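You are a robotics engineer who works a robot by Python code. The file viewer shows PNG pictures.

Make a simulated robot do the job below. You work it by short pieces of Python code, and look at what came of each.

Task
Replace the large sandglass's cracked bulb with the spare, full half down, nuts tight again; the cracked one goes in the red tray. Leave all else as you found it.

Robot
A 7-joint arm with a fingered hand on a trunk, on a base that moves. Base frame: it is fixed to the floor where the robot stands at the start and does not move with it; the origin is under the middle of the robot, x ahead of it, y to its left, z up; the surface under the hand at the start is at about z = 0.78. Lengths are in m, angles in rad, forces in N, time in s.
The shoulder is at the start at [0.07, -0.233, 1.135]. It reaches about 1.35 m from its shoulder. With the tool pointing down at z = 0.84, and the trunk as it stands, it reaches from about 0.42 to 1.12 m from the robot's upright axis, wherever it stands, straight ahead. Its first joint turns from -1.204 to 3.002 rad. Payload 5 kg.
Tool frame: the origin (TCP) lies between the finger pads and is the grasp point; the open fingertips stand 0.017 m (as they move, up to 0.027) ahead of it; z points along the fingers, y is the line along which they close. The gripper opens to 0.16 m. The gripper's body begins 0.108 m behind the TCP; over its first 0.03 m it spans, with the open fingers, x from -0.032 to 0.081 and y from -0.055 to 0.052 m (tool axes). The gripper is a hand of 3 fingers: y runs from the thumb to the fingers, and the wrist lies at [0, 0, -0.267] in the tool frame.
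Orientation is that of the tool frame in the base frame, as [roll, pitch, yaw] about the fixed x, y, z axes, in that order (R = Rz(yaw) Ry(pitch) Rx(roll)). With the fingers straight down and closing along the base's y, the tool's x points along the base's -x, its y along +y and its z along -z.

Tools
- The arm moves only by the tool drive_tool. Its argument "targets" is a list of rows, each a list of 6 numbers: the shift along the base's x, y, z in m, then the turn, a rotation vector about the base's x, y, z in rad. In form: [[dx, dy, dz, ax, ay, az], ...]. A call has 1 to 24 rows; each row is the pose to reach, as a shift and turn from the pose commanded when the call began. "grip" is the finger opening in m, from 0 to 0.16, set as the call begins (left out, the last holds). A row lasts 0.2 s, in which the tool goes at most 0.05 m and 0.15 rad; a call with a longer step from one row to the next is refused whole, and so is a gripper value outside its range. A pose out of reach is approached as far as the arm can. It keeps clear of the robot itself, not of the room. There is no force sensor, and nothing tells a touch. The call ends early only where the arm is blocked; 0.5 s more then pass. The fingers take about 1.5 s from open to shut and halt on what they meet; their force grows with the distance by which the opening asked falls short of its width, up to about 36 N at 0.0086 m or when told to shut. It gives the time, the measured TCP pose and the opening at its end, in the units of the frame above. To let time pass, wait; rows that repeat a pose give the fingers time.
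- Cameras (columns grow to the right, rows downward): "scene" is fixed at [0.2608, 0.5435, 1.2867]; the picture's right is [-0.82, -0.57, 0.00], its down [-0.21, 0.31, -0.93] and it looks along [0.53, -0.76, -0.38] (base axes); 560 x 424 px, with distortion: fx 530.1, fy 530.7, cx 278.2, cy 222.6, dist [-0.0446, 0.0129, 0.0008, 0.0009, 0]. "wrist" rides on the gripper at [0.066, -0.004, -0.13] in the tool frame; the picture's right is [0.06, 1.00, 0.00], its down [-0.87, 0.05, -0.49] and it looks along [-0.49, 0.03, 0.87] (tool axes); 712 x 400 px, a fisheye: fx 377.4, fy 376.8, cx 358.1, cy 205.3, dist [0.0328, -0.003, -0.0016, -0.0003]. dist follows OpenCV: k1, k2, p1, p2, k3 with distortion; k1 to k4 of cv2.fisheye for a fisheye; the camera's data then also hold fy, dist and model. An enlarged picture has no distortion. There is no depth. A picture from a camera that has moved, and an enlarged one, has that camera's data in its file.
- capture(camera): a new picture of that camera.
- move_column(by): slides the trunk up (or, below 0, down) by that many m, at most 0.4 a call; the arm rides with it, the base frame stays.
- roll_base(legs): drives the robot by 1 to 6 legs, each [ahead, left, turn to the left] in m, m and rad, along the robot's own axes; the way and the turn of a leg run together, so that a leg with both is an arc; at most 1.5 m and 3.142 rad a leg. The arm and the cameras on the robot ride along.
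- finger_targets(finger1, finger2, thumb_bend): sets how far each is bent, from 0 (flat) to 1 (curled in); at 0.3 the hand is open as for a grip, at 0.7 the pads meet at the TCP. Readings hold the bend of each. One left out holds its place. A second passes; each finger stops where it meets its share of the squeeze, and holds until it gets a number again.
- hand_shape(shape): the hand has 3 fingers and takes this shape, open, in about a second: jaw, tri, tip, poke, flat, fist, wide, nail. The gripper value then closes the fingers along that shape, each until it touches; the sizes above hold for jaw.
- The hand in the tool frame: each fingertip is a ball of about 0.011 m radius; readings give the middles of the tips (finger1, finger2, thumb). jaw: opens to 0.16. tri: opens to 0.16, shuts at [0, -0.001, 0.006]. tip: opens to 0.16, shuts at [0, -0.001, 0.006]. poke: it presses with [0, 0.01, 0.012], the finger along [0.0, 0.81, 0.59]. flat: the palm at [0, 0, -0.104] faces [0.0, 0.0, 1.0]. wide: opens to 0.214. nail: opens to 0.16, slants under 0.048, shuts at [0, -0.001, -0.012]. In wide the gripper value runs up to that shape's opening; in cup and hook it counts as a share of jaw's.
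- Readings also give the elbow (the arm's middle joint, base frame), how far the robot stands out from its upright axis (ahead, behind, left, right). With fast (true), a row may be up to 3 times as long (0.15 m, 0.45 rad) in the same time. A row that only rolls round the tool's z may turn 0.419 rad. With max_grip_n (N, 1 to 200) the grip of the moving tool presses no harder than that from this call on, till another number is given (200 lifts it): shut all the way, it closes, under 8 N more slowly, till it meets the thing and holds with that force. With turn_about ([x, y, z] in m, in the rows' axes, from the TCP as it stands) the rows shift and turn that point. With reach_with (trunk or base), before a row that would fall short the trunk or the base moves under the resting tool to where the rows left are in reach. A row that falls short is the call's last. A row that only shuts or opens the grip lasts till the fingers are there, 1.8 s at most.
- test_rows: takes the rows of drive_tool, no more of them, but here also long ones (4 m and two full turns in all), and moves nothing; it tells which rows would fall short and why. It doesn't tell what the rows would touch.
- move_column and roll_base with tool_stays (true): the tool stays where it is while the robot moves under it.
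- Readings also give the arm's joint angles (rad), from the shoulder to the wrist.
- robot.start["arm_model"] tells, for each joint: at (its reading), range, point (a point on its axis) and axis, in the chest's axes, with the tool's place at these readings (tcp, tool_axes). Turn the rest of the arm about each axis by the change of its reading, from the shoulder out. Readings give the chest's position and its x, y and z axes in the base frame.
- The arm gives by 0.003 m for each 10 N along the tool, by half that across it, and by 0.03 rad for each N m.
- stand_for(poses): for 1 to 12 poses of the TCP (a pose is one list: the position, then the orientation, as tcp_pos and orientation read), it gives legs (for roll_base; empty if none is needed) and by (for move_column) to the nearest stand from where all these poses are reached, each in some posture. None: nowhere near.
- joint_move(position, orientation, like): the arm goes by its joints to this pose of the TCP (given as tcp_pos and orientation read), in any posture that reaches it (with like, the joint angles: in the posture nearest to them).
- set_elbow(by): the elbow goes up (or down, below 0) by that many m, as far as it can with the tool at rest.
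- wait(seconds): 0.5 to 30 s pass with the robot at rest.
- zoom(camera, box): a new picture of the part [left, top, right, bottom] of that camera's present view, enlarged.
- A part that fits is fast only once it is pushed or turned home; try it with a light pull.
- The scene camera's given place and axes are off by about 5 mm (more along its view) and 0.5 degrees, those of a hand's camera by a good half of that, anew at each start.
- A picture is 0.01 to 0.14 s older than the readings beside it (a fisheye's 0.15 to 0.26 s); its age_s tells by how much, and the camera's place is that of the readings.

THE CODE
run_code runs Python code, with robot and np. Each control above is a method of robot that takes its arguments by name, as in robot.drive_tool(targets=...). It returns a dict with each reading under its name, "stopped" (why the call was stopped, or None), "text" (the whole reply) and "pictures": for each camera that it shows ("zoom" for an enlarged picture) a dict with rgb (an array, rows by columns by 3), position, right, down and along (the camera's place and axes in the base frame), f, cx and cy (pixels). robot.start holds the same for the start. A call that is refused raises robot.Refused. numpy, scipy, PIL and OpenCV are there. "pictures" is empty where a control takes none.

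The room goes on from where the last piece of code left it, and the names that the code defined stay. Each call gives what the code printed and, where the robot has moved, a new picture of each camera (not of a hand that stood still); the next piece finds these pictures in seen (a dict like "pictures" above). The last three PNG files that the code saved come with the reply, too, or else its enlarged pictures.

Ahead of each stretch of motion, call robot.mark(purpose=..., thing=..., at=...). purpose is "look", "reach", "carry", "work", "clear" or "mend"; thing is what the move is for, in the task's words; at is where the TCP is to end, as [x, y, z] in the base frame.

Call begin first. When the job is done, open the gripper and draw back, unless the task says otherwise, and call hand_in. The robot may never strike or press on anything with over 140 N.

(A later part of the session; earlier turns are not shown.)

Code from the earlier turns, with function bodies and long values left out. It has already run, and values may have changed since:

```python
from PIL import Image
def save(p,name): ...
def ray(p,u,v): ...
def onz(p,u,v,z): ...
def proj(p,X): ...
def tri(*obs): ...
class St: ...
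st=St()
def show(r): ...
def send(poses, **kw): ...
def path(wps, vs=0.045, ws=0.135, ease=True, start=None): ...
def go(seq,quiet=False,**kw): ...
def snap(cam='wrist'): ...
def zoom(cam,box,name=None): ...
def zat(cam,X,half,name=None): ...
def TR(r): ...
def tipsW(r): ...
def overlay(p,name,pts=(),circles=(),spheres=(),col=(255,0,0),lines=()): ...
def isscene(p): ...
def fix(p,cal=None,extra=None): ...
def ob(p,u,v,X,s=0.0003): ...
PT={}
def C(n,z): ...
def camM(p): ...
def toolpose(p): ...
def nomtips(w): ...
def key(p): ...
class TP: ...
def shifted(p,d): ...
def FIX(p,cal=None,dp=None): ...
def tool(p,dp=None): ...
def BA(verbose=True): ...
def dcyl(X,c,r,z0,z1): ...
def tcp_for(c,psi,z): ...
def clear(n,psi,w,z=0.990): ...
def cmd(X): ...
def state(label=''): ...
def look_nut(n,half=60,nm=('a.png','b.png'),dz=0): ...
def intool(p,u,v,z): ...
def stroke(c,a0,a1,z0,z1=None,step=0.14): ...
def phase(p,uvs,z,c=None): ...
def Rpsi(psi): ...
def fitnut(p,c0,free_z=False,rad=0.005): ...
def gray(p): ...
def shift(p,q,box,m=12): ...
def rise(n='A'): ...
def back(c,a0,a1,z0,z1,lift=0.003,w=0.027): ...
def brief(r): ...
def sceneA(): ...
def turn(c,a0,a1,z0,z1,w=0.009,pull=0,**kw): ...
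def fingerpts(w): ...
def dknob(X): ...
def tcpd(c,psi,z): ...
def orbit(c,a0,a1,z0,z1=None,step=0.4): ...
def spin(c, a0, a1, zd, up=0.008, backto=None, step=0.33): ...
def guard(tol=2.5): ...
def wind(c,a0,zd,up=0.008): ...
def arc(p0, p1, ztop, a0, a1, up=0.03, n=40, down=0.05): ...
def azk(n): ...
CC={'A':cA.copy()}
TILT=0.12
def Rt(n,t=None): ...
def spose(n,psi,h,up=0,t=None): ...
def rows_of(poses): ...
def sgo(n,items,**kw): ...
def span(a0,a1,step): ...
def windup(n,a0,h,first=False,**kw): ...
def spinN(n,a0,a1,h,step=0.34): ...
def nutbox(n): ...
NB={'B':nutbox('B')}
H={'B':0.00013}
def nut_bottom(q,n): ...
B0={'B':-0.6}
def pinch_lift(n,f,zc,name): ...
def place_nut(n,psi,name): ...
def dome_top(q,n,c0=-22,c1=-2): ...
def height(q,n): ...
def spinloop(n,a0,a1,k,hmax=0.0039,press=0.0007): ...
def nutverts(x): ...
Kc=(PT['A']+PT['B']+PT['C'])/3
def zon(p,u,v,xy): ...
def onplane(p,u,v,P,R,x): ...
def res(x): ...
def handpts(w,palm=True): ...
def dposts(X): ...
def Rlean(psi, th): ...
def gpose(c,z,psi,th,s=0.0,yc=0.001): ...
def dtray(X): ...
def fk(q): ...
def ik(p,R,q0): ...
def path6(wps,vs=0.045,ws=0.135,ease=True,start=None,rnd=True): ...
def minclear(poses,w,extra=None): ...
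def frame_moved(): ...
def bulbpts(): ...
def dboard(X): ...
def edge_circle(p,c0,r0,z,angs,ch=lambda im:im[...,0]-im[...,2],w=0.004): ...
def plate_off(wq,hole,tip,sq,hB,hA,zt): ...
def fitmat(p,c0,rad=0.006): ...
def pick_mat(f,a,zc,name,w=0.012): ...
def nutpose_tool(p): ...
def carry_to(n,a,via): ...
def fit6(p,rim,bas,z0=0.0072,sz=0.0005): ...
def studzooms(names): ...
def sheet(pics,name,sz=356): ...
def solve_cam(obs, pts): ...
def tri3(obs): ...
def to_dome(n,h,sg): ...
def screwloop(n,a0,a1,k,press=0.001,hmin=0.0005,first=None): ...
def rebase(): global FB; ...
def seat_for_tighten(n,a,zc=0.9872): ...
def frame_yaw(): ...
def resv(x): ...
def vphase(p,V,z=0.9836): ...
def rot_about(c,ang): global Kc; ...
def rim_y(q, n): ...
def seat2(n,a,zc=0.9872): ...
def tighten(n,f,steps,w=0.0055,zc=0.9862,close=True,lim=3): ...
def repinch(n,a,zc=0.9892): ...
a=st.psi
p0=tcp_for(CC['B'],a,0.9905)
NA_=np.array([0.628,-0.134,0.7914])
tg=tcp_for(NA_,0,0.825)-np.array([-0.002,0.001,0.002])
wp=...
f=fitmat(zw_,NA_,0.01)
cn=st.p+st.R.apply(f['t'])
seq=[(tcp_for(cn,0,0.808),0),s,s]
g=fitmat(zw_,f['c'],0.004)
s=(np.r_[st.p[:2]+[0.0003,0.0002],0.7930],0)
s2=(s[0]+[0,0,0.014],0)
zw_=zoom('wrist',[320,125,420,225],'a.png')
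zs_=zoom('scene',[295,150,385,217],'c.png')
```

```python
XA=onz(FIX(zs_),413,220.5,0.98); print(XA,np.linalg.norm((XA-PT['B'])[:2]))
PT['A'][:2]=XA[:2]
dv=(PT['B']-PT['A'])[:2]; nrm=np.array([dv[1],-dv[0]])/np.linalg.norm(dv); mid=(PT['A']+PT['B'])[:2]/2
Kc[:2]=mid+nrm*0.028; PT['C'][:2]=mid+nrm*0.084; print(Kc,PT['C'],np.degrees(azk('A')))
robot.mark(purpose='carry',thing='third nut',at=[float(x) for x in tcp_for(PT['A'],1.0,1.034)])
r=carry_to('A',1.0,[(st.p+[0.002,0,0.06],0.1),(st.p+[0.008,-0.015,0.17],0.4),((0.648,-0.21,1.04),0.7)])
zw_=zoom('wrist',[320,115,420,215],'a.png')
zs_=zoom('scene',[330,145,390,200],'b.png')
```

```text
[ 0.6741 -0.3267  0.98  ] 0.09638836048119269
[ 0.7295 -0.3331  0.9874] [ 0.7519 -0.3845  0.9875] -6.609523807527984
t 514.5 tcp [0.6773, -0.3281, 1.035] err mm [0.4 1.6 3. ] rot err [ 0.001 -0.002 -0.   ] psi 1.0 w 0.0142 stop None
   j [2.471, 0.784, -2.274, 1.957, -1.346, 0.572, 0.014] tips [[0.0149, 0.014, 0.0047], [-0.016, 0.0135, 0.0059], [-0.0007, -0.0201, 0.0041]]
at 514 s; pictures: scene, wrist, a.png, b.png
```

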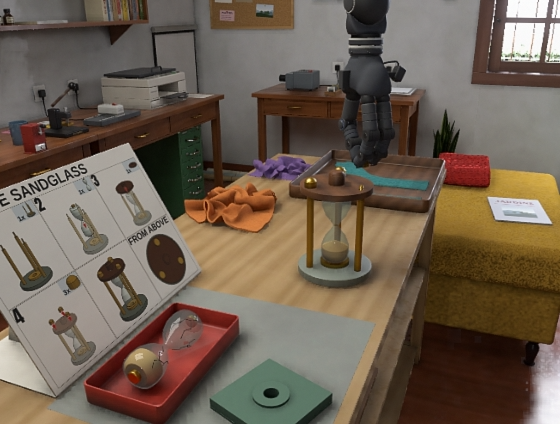

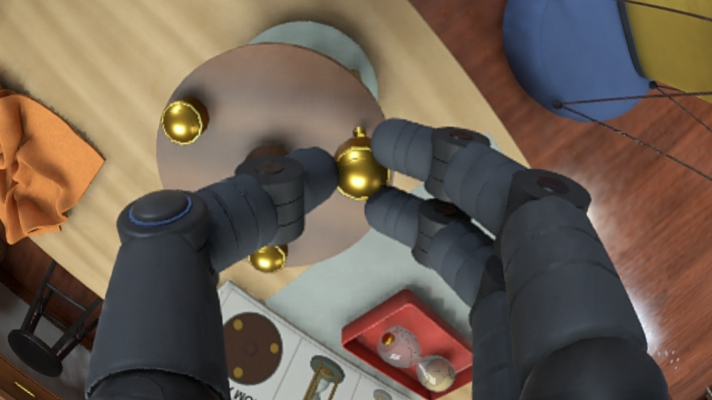

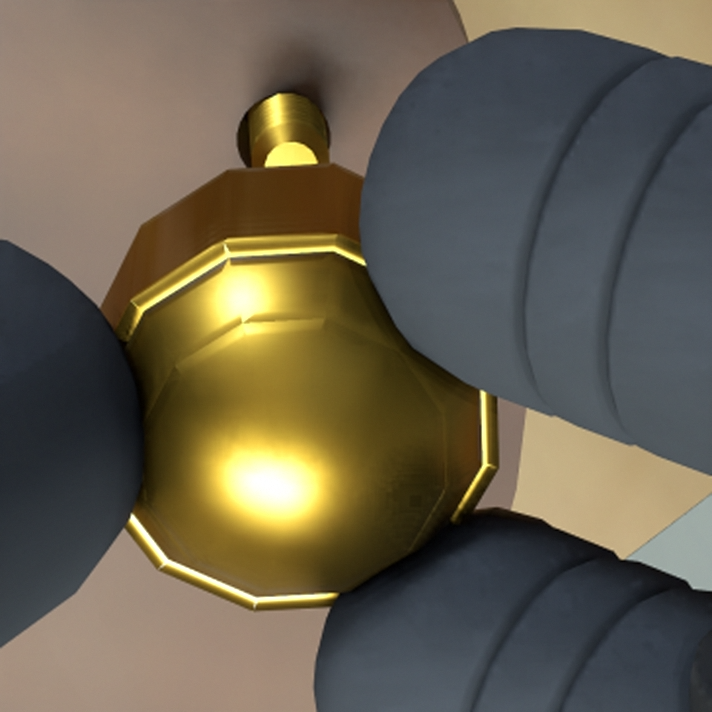

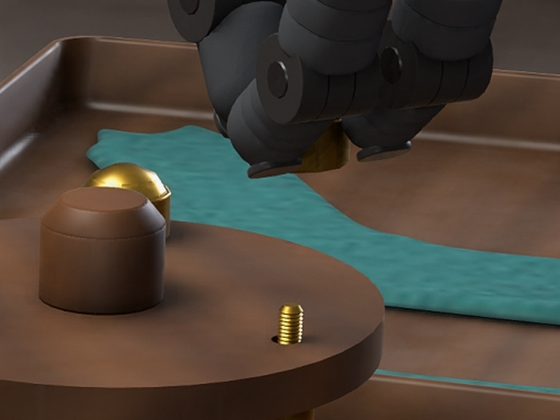

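```python
bt,x6=fit6(zw_,[(225,238),(338,234),(128,302),(499,467),(253,611),(159,570)],[(229,171),(333,164),(142,225)],z0=0.0068); print(bt)
P,R=tool(zw_); nb=P+R.apply(bt); WA=onz(FIX(zw_),291,166,0.9797); print('nb',nb,'stud',WA,'off',WA-nb)
zc0=zat('wrist',C('C',0.9836),45,'c.png'); fc0=fitnut(zc0,C('C',0.9836),rad=0.008); print(fc0,np.linalg.norm((fc0['c']-WA)[:2]))
print('scene stud',onz(FIX(zs_),291,306,0.98),'nut in scene',proj(FIX(zs_),[nb]),'rot err',(R*st.R.inv()).as_rotvec(),'P-cmd',P-st.p)
```

```text
rim [0.0004 0.0009 0.0068] tilt [-0.0052  0.0102] rms 1.3 axis world [-0.0322  0.0091 -0.9994]
[0.0005 0.0009 0.0183]
nb [ 0.6759 -0.3281  1.0165] stud [ 0.6755 -0.3268  0.9797] off [-0.0004  0.0012 -0.0368]
{'c': array([ 0.7531, -0.3847,  0.9836]), 'ph': 23.1, 'score': 0.55, 't': array([ 0.0065, -0.0955,  0.0486])} 0.09682891312901999
scene stud [ 0.6743 -0.3272  0.98  ] nut in scene [[294.8587 161.5809]] rot err [-0.0013 -0.003   0.0005] P-cmd [0.0004 0.0012 0.0028]
at 514 s; pictures: c.png
```

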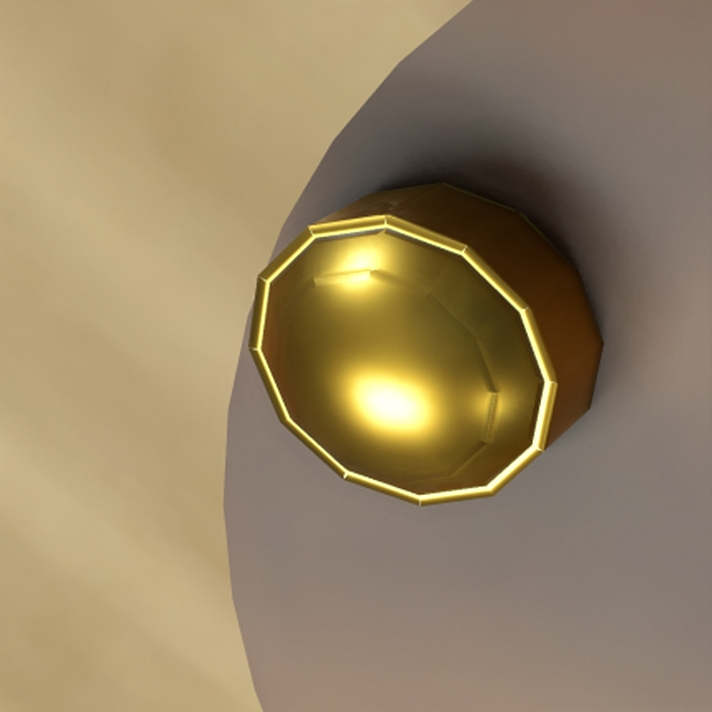

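```python
tg=np.r_[st.p[:2]+[-0.0006,0.0009],0.9988]
brief(go([(tg+[0,0,0.018],1.0),(tg+[0,0,0.005],1.0),(tg,1.0),(tg,1.0)],quiet=True))
zw2=zoom('wrist',[320,115,420,215],'a.png')
zc1=zat('wrist',C('C',0.9836),45); fc1=fitnut(zc1,fc0['c'],rad=0.005); print(fc1)
P,R=tool(zw2); nb=P+R.apply(bt); print('nut rel stud',(nb-fc1['c'])-(WA-fc0['c']))
zs2=zoom('scene',[338,160,388,198],'b.png')
```

```text
t 515.8 err [-0.2  0.7  2.7] w 0.0123 tips y [0.0138, 0.0135, -0.0211] z [0.0058, 0.0065, 0.0049] 
{'c': array([ 0.7531, -0.3852,  0.9836]), 'ph': 23.8, 'score': 0.43, 't': array([ 0.0057, -0.0953,  0.0147])}
nut rel stud [-0.0005 -0.0014  0.0029]
at 516 s; pictures: scene, wrist, a.png, b.png
```

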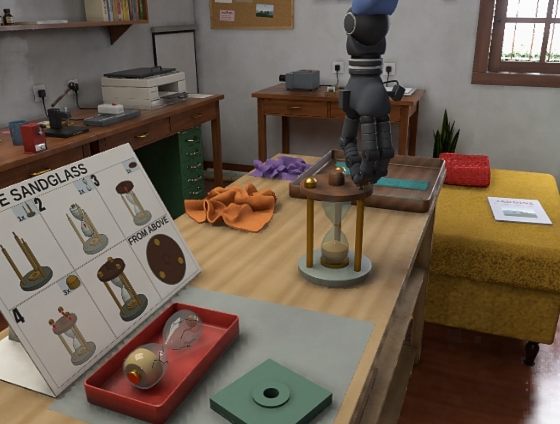

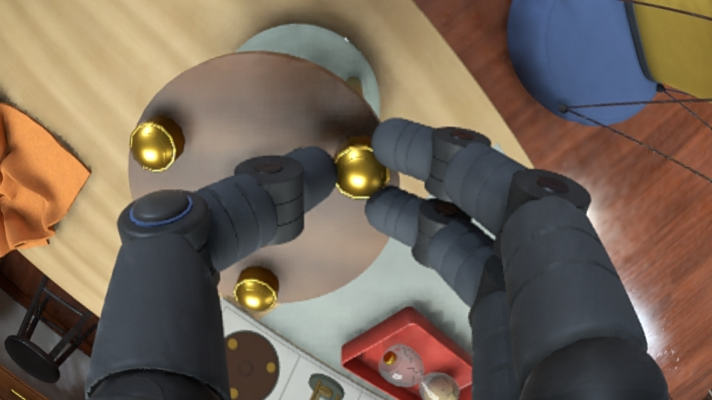

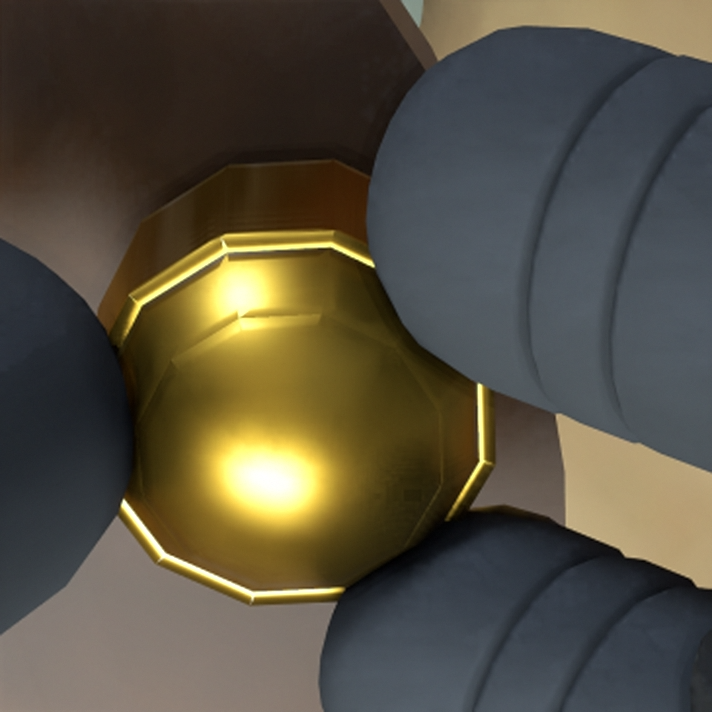

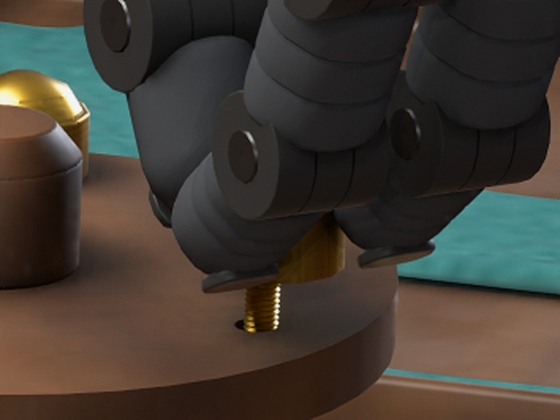

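```python
tg=st.p+[0.0007,0.0013,0]; rebase()
seq=[(np.r_[tg[:2],z],1.0) for z in (0.9975,0.9945,0.9915,0.9915)]
brief(go(seq,quiet=True))
zw3=zoom('wrist',[320,115,420,215],'a.png')
zs3=zoom('scene',[338,160,388,198],'b.png'); print(frame_moved())
```

```text
t 517.1 err [-0.4  0.4  3.5] w 0.0135 tips y [0.0154, 0.0133, -0.0178] z [0.0063, 0.0055, 0.0041] 
[-0.01  0.01  1.  ]
at 517 s; pictures: scene, wrist, a.png, b.png
```

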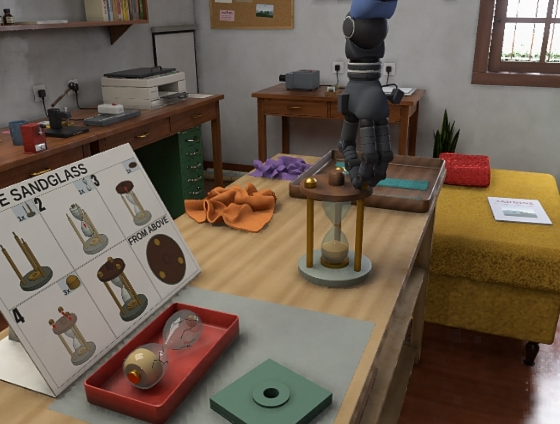

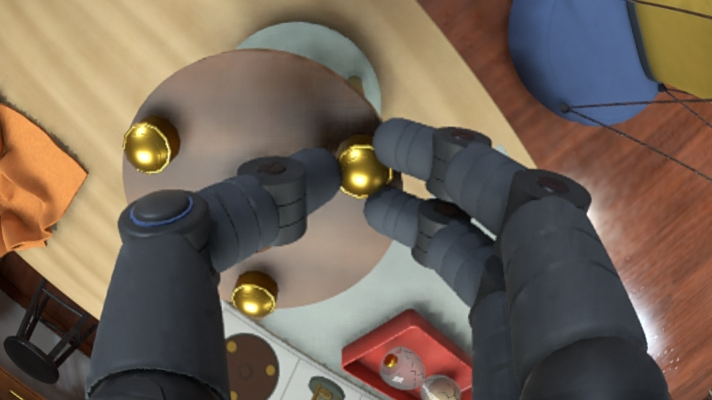

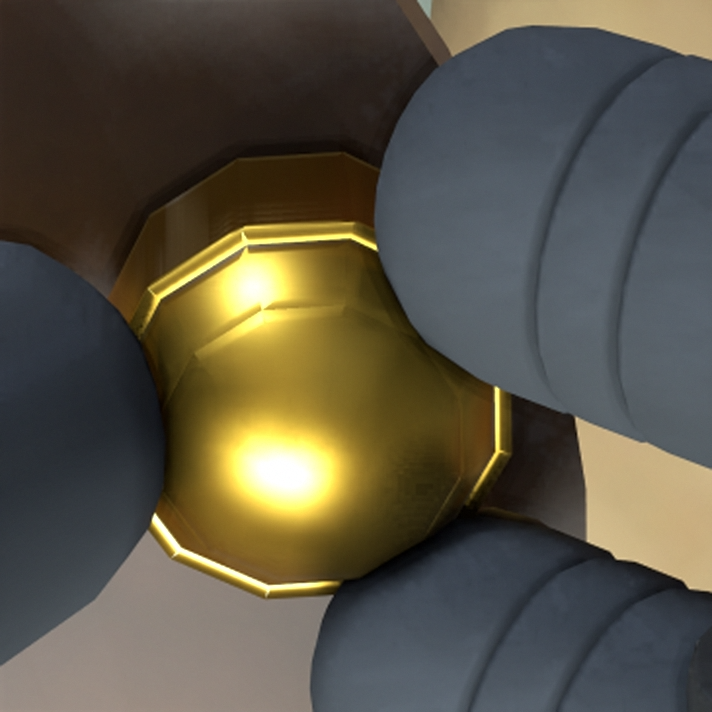

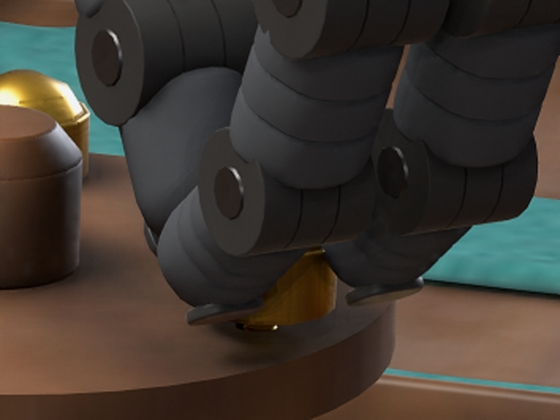

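```python
c0=(st.p+st.R.apply([0.001,0.0019,0.005]))[:2]; print(c0,PT['A'])
c1=c0+[-0.0003,-0.0006]
robot.mark(purpose='work',thing='third nut',at=[0.675,-0.329,0.994])
seq=[(tcp_for(c0+(c1-c0)*i/9,1.0-0.135*i,0.9915-0.00004*i),1.0-0.135*i) for i in range(1,10)]; seq.append(seq[-1])
brief(go(seq,quiet=True)); guard()
zw3=zoom('wrist',[320,115,420,215],'a.png')
zs3=zoom('scene',[338,160,388,198],'b.png')
f=fitnut(zat('wrist',C('A',0.9873),70),C('A',0.9873),rad=0.005); print(f, st.p+st.R.apply(f['t']))
```

```text
[ 0.6748 -0.3272] [ 0.6741 -0.3267  0.9871]
  t 519.3 err [0.6 2.  3.5] w 0.0135 tips y [0.0141, 0.0144, -0.0198] z [0.0054, 0.0057, 0.0036] 
frame [-0.    0.01  1.  ] 
{'c': array([ 0.6738, -0.3265,  0.9873]), 'ph': 11.6, 'score': 0.23, 't': array([0.0008, 0.0011, 0.0076])} [ 0.6735 -0.3284  0.9836]
at 519 s; pictures: scene, wrist, a.png, b.png
```

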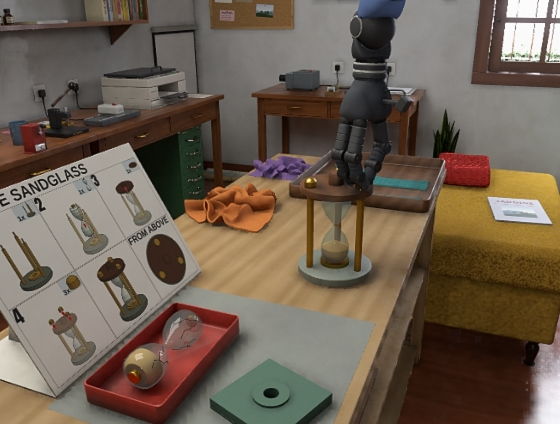

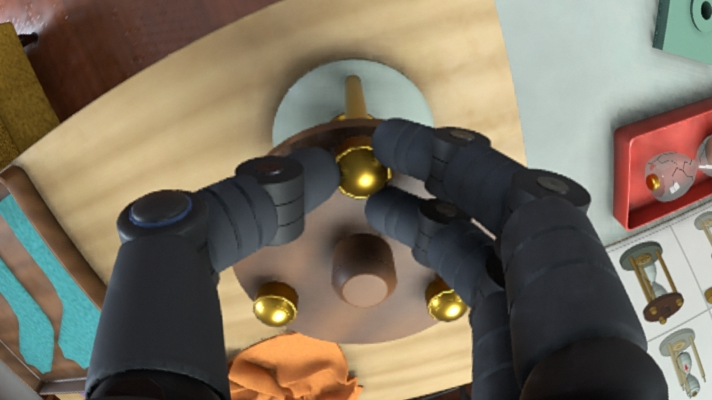

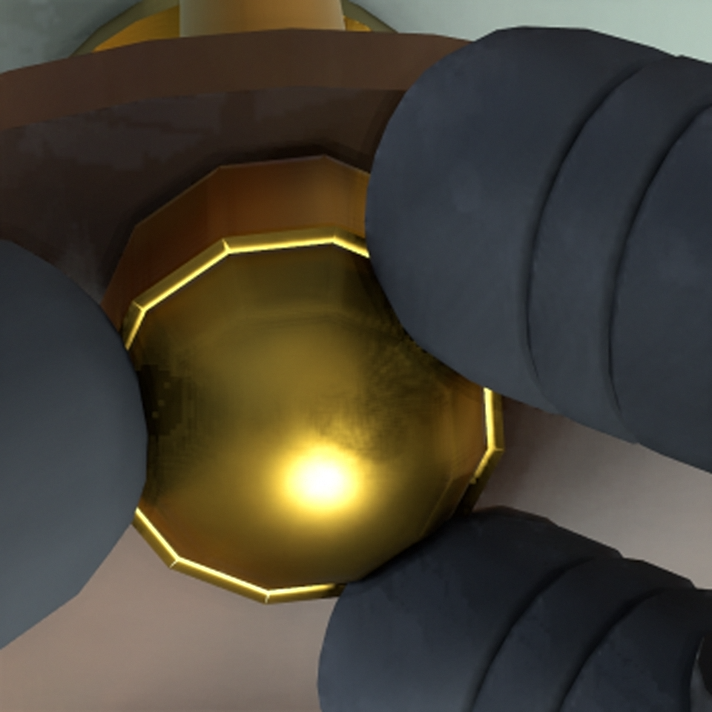

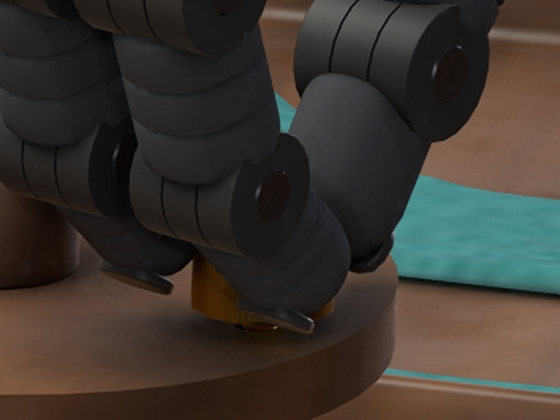

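```python
n='A'; CC['A'][:2]=[0.6742,-0.3288]; H['A']=0.0037; NB['A']=nutbox('A'); B0['A']=-0.3
def rows_abs(poses): return [[*map(float,p-st.p),*map(float,(R*st.R.inv()).as_rotvec())] for p,R in poses]
t1=robot.test_rows(targets=rows_abs([spose(n,x,H[n],0.008) for x in span(st.psi,-1.8,0.34)])); print(t1['text'])
t2=robot.test_rows(targets=rows_abs([spose(n,x,H[n],0.008) for x in span(st.psi,3.8,0.34)])); print(t2['text'])
```

```text
every row is in reach
fingertips at the last pose, as now bent (base frame): [[0.686, -0.315, 1.004], [0.679, -0.344, 1.004], [0.649, -0.322, 1.001]]
would fall short: row 10, 11, 12 (row 10: joint 5, 7 at its end (1 is at the shoulder); short by 0.002 m and 1.222 rad; another posture of the arm reaches the last pose; with reach_with the robot looks for a place from which the rows are in reach)
fingertips at the last pose, as now bent (base frame): [[0.69, -0.326, 1.005], [0.667, -0.345, 1.002], [0.658, -0.309, 1.002]]
at 519 s; pictures: scene, wrist
```

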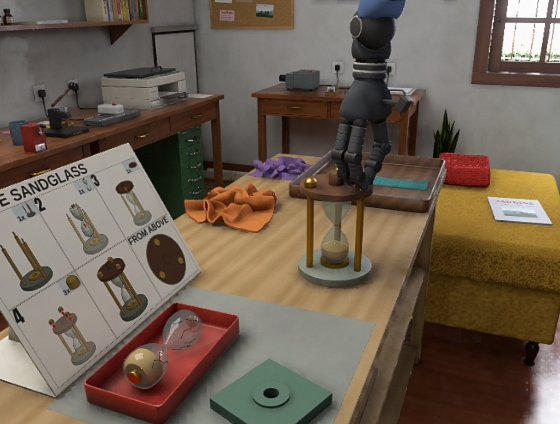

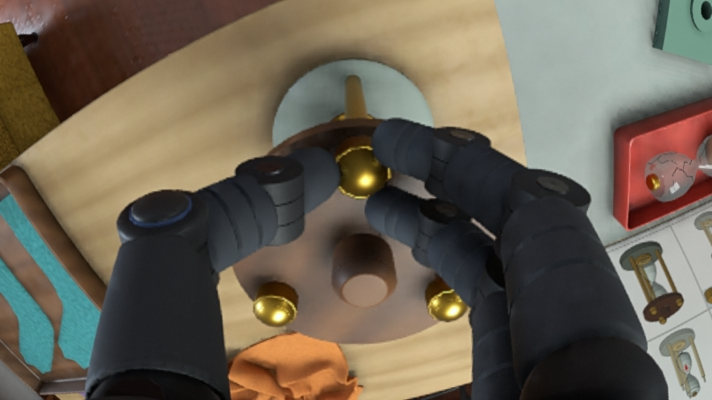

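```python
def unwrap_rows(rows):
    out=[]; prev=np.zeros(3)
    for r in rows:
        v=np.array(r[3:]); a=np.linalg.norm(v); v2=v/a*(a-2*np.pi) if a>1e-9 else v
        v=v if np.linalg.norm(v-prev)<=np.linalg.norm(v2-prev) else v2; prev=v; out.append(r[:3]+[float(x) for x in v])
    return out
t2=robot.test_rows(targets=unwrap_rows(rows_abs([spose(n,x,H[n],0.008) for x in span(st.psi,3.8,0.34)]))); print(t2['text'])
print(TILT, st.last['text'])
```

```text
every row is in reach
fingertips at the last pose, as now bent (base frame): [[0.69, -0.326, 1.005], [0.667, -0.345, 1.002], [0.658, -0.309, 1.002]]
0.12 time_s: 519.3
tcp_pos: [0.6746, -0.3279, 0.9946]
orientation: [3.11, 0.006, 2.932]
width: 0.0135
shape: jaw
bend: [0.68, 0.68, 0.65]
fingertips: [[0.0153, 0.0141, 0.0054], [-0.0149, 0.0144, 0.0057], [0.0002, -0.0198, 0.0036]]
joint angles: [2.393, 0.843, -2.213, 2.011, -1.335, 0.468, 1.267]
elbow: [0.3573, -0.6307, 1.4078]
joints allow a turn about the tool's z of: [1.745, -4.189]
trunk travel left (down, up): [-0.525, 0.415]
robot x, y, heading: [0.0004, -0.0019, 0.002]
stands out: [0.734, 0.28, 0.28, 0.737]
chest position: [0.0035, -0.0047, 1.1339]
chest axes: [[1.0, 0.0, -0.0036], [0.0, 1.0, 0.0045], [0.0036, -0.0045, 1.0]]
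at 519 s; pictures: scene, wrist
```

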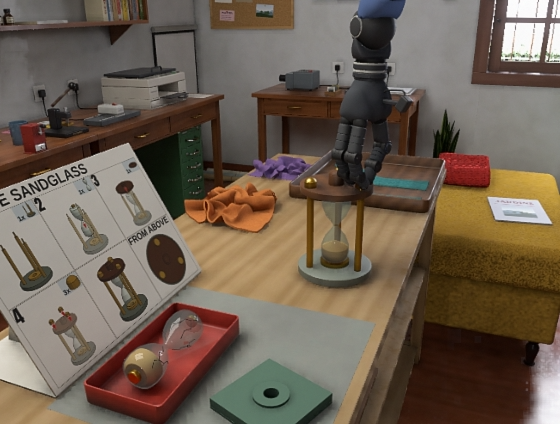

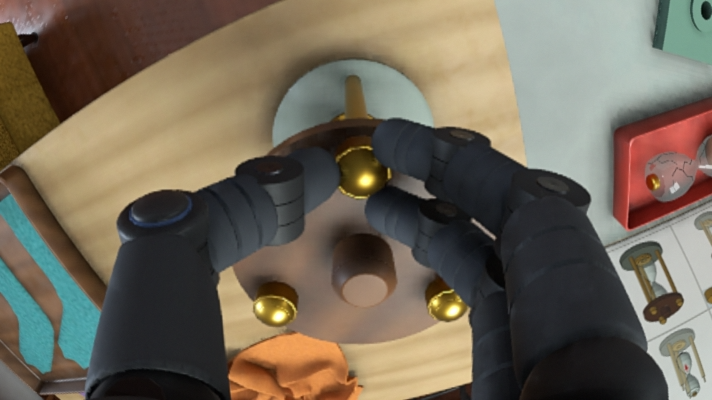

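```python
n='A'
brief(to_dome(n,H[n],-1))
a1=-1.8; s0=st.psi; press=0.001
it=[(s0,H[n]-press,0.001),(s0-0.12,H[n]-press,0)]+[(x,H[n]-press+(x-s0)/6283*0.8,0) for x in span(s0-0.12,a1,0.34)]
brief(sgo(n,it)); guard()
sgo(n,[(a1+0.03,H[n]-0.0007,0.008)])
q=zoom('scene',NB[n],'a.png'); print(nut_bottom(q,n),height(q,n),st.last['joint angles'])
```

```text
t 521.8 err [0.1 3.2 3.3] w 0.0077 tips y [0.0125, 0.0106, -0.0101] z [0.0051, 0.0051, 0.0036] 
  t 523.5 err [0.8 1.8 4.9] w 0.0051 tips y [0.0117, 0.0141, -0.0146] z [0.0059, 0.0073, 0.0054] 
frame [-0.01  0.    1.  ] 
3.1 0.0034 [2.438, 0.871, -2.196, 2.117, -1.326, 0.339, 2.909]
at 524 s; pictures: scene, wrist, a.png
```

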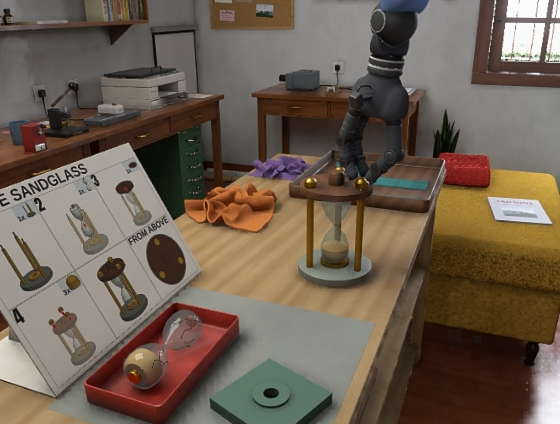

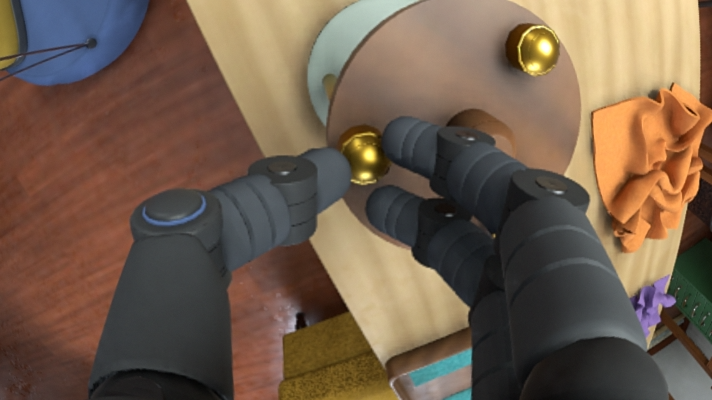

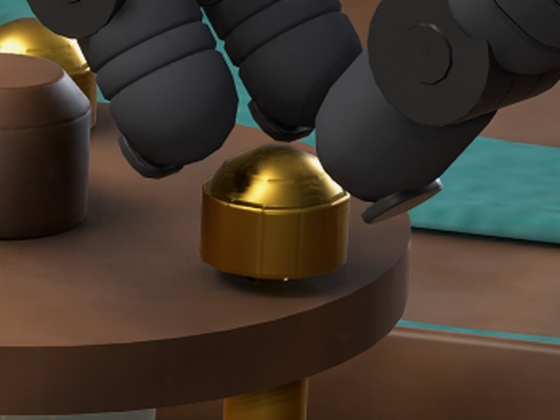

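```python
B0['A']=-0.45; H['A']=0.00355
print(screwloop('A',3.8,-1.8,3,hmin=0.0010))
```

```text
t 532.6 err [-0.1  2.   3.6] w 0.006 tips y [0.0135, 0.0142, -0.0146] z [0.007, 0.0063, 0.0054] 
frame [-0.    0.01  1.  ] 
h mm 2.75 step -0.8
  t 541.4 err [1.  2.6 2.6] w 0.006 tips y [0.0139, 0.0137, -0.0164] z [0.0058, 0.0061, 0.0053] 
frame [-0.01  0.    1.  ] 
h mm 2.0 step -0.75
  t 551.0 err [ 0.4 -0.9  2.4] w 0.0053 tips y [0.0138, 0.0097, -0.0164] z [0.0068, 0.0055, 0.0048] 
frame [-0.  0.  1.] 
h mm 1.35 step -0.65
True
at 552 s; pictures: scene, wrist, a.png
```

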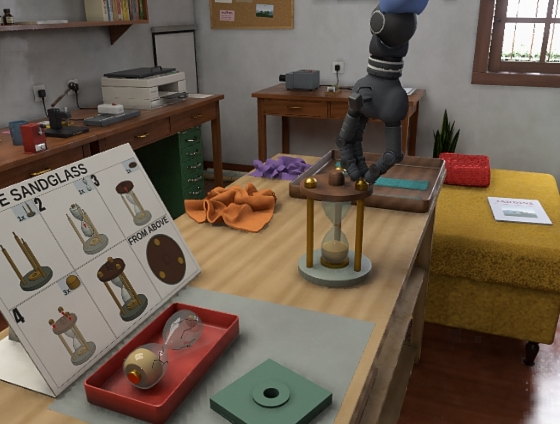

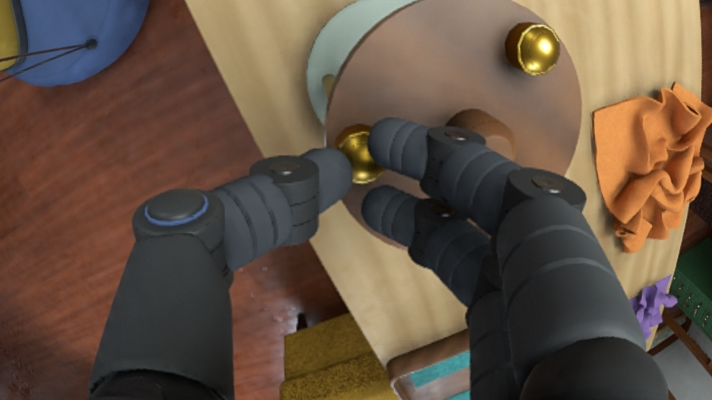

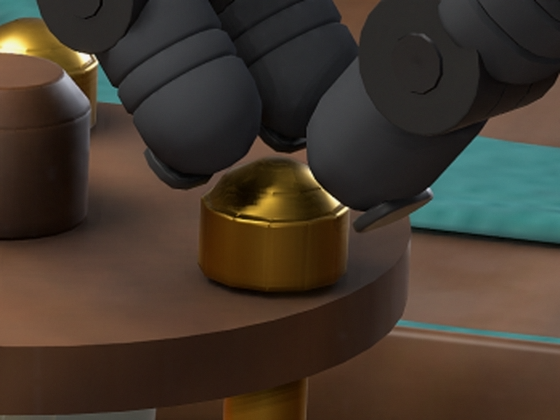

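```python
print(screwloop('A',3.8,-1.8,1,hmin=0.0010))
qa=zoom('scene',NB['A']); print(rim_y(qa,'A'),nut_bottom(qa,'A'))
```

```text
t 559.8 err [1.  0.5 2.8] w 0.0069 tips y [0.0143, 0.01, -0.0152] z [0.006, 0.0053, 0.0045] 
frame [0.02 0.   1.  ] 
h mm 0.8 step -0.55
True
0.35 0.3
at 560 s; pictures: scene, wrist, a.png
```

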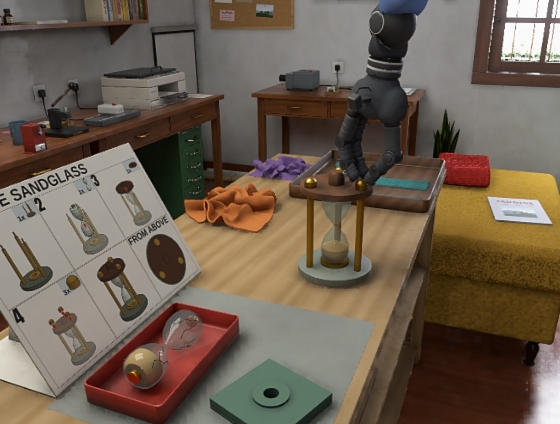

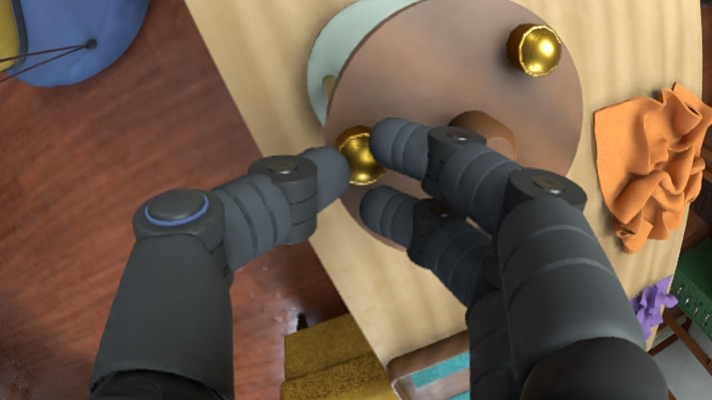

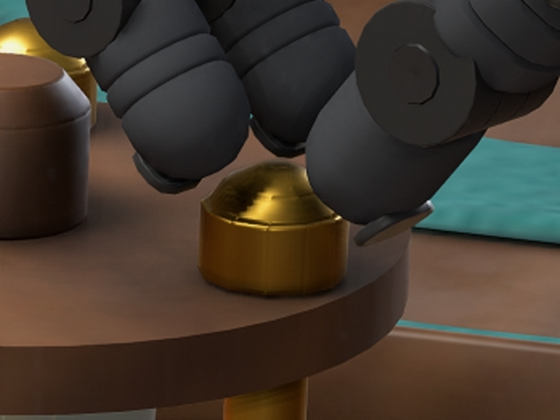

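```python
H['A']=0.0006
print(screwloop('A',3.8,-1.3,1,hmin=0.0010))
qb=zoom('scene',NB['A']); print(rim_y(qb,'A'),nut_bottom(qb,'A'))
```

```text
t 568.3 err [-0.1  0.6  4. ] w 0.0045 tips y [0.0137, 0.012, -0.0154] z [0.0066, 0.0061, 0.006] 
frame [ 0.02 -0.01  1.  ] 
h mm 0.25 step -0.35
True
-0.35 -0.2
at 570 s; pictures: scene, wrist, a.png
```

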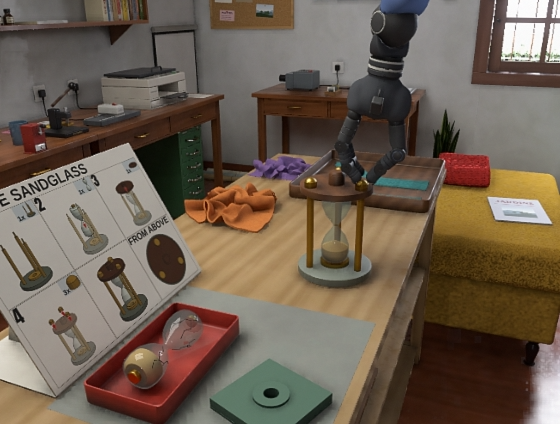

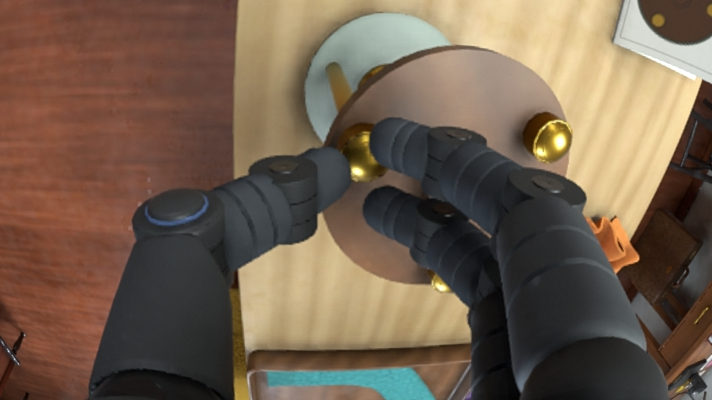

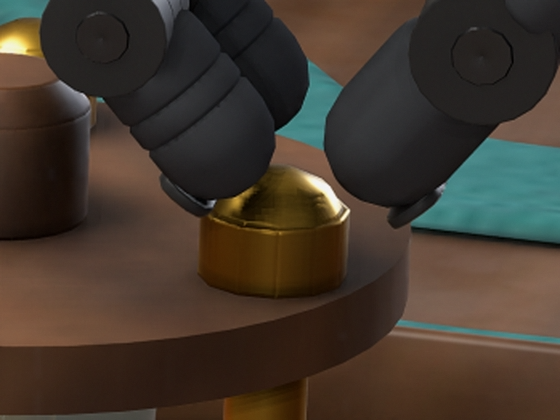

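```python
n='A'; robot.mark(purpose='work',thing='third nut',at=[0.675,-0.329,0.989])
sgo(n,[(x,0.0002,0.009) for x in span(st.psi,-0.2,0.38)])
def seat3(n,a,zc=0.9872,step=0.3):
    a0=st.psi; xs=span(a0,a,step); k=len(xs); ps=[]
    for i,x in enumerate(xs):
        fr=(i+1)/k; T=Rt(n,TILT*(1-fr)); ps.append((tcp_for(CC[n],x,1.006-0.003*fr),T*Rpsi(x)))
    ps+=[(tcp_for(CC[n],a,z),Rpsi(a)) for z in (0.995,zc+0.0015,zc+0.0015)]
    r=send(ps,fast=True,grip=0.027); st.psi=a; brief(r); guard(); rebase()
    zz=zat('wrist',C(n,0.9836),70,'a.png'); f=fitnut(zz,C(n,0.9836),rad=0.005); print(f); return f
f=seat3('A',0.88); q=zoom('scene',NB['A'],'b.png')
```

```text
t 573.1 err [0.3 1.2 2. ] w 0.0256 tips y [0.0244, 0.0239, -0.0256] z [0.0068, 0.006, 0.0051] 
frame [ 0.02 -0.    1.  ] 
{'c': array([ 0.6738, -0.3276,  0.9836]), 'ph': 28.3, 'score': 0.58, 't': array([-0.0002,  0.0015,  0.008 ])}
at 573 s; pictures: scene, wrist, a.png, b.png
```

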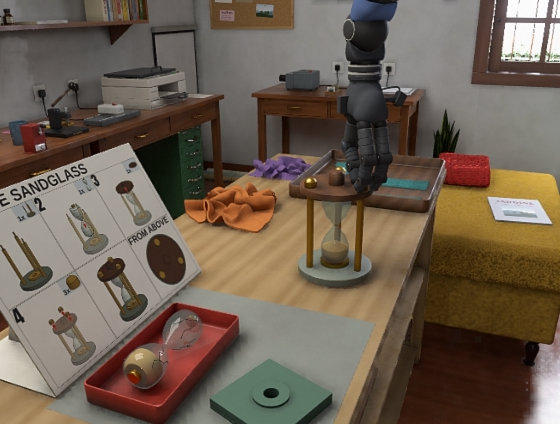

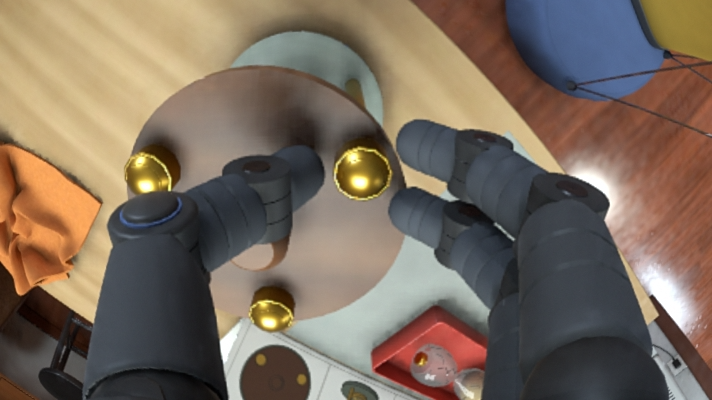

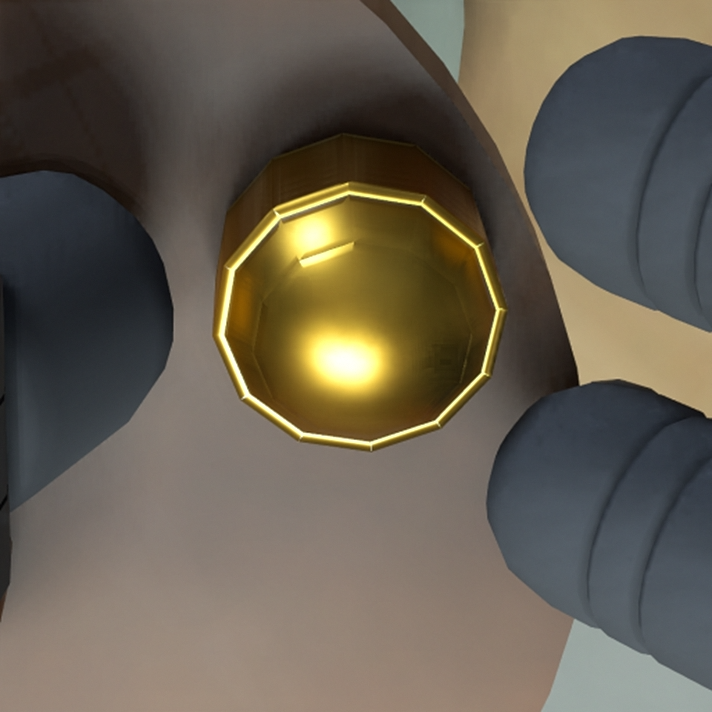

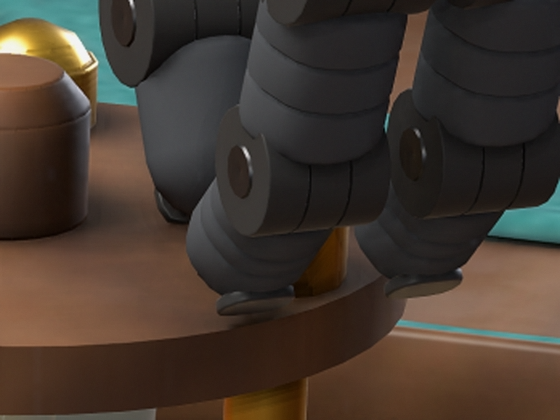

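```python
TZ=[]
tighten('A',f,[0.2,0.2,0.2],w=0.0065,zc=0.9865)
Image.fromarray(np.hstack([z['rgb'][100:560,130:560] for z in TZ])).save('b.png')
```

```text
t 575.1 err [0.1 1.6 4.9] w 0.0136 tips y [0.014, 0.0155, -0.0149] z [0.0055, 0.006, 0.0029] 
psi 39.0 nut 7.1 0.24 [0.0005 0.0035 0.0078] posts (array([ 0.02, -0.  ,  1.  ]), array([ 0.01, -0.05,  1.  ]))
  t 576.0 err [0.3 0.8 5.6] w 0.0146 tips y [0.0153, 0.0164, -0.0175] z [0.0045, 0.0058, 0.0035] 
psi 27.5 nut 27.0 0.31 [0.0005 0.0029 0.0077] posts (array([ 0.02, -0.  ,  1.  ]), array([ 0.01, -0.04,  1.  ]))
  t 577.1 err [-0.1  0.8  4.6] w 0.0147 tips y [0.0153, 0.0164, -0.0175] z [0.0045, 0.0058, 0.0035] 
psi 16.0 nut 17.7 0.32 [0.0004 0.0031 0.0077] posts (array([ 0.02, -0.  ,  1.  ]), array([ 0.01, -0.04,  1.  ]))
at 577 s; pictures: scene, wrist, a.png, b.png
```

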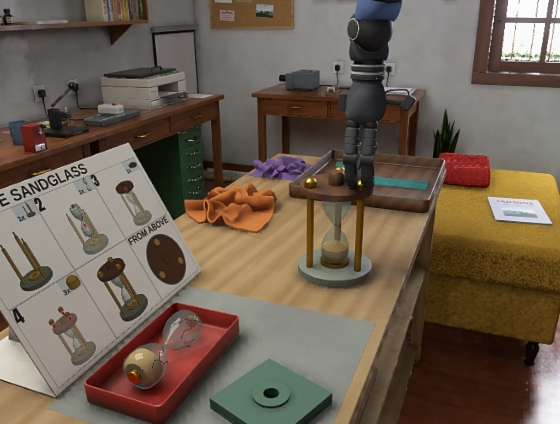

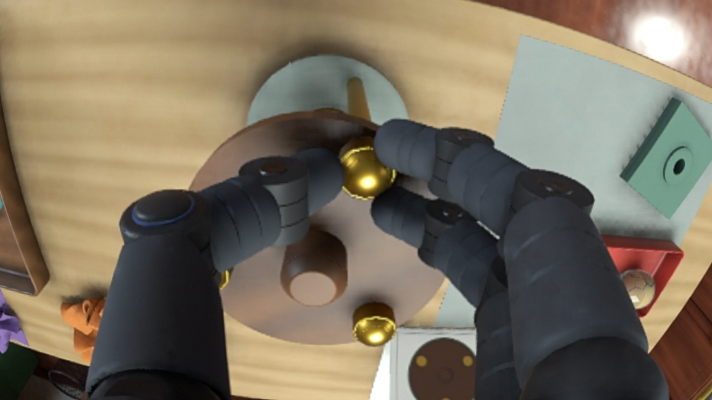

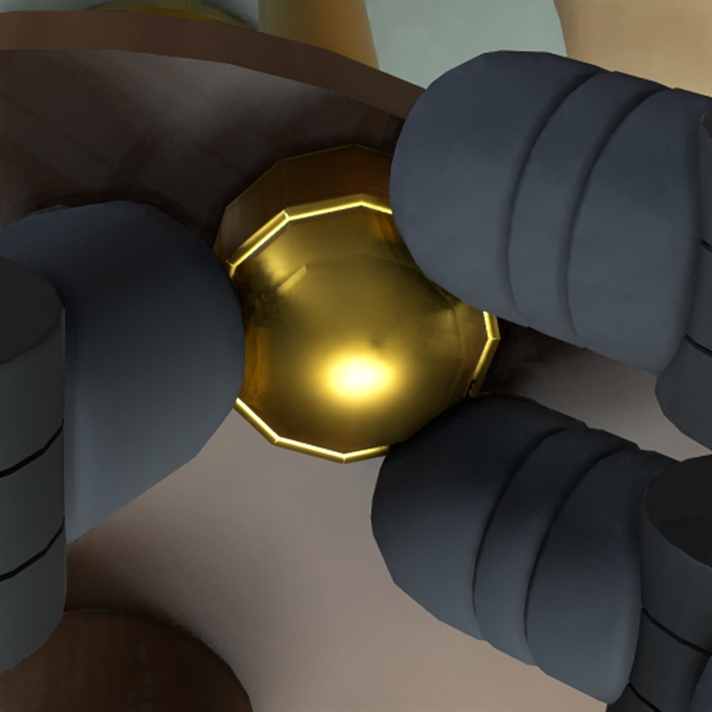

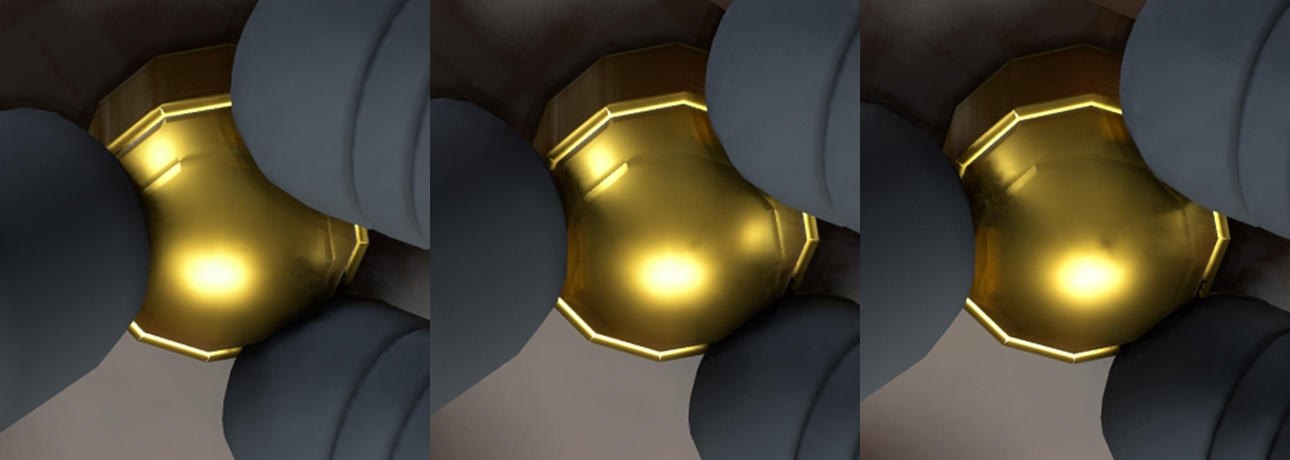

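```python
TZ=[]
tighten('A',f,[0.16,0.16,0.15],close=False,zc=0.9865)
Image.fromarray(np.hstack([z['rgb'][100:560,130:560] for z in TZ])).save('b.png'); V=state()
```

```text
t 578.0 err [-0.1  0.9  4.7] w 0.0133 tips y [0.0153, 0.0164, -0.0175] z [0.0045, 0.0058, 0.0035] 
psi 6.9 nut 9.6 0.29 [0.0007 0.0031 0.008 ] posts (array([ 0.02, -0.01,  1.  ]), array([ 0.01, -0.04,  1.  ]))
  t 578.8 err [-0.   0.3  4.8] w 0.0133 tips y [0.0153, 0.0164, -0.0175] z [0.0045, 0.0058, 0.0035] 
psi -2.3 nut 0.5 0.27 [0.0006 0.0032 0.008 ] posts (array([ 0.01, -0.  ,  1.  ]), array([ 0.01, -0.05,  1.  ]))
  t 579.7 err [-0.1  0.3  4.8] w 0.0133 tips y [0.0153, 0.0164, -0.0175] z [0.0045, 0.0058, 0.0035] 
psi -10.9 nut 23.9 0.25 [0.0013 0.0032 0.0071] posts (array([ 0.01, -0.  ,  1.  ]), array([ 0.  , -0.06,  1.  ]))
 pose [ 0.6737 -0.3295  0.9906] err mm [-0.4  1.5  4.1] rot [-0.0003  0.0049  0.0072]
at 580 s; pictures: scene, wrist, a.png, b.png
```

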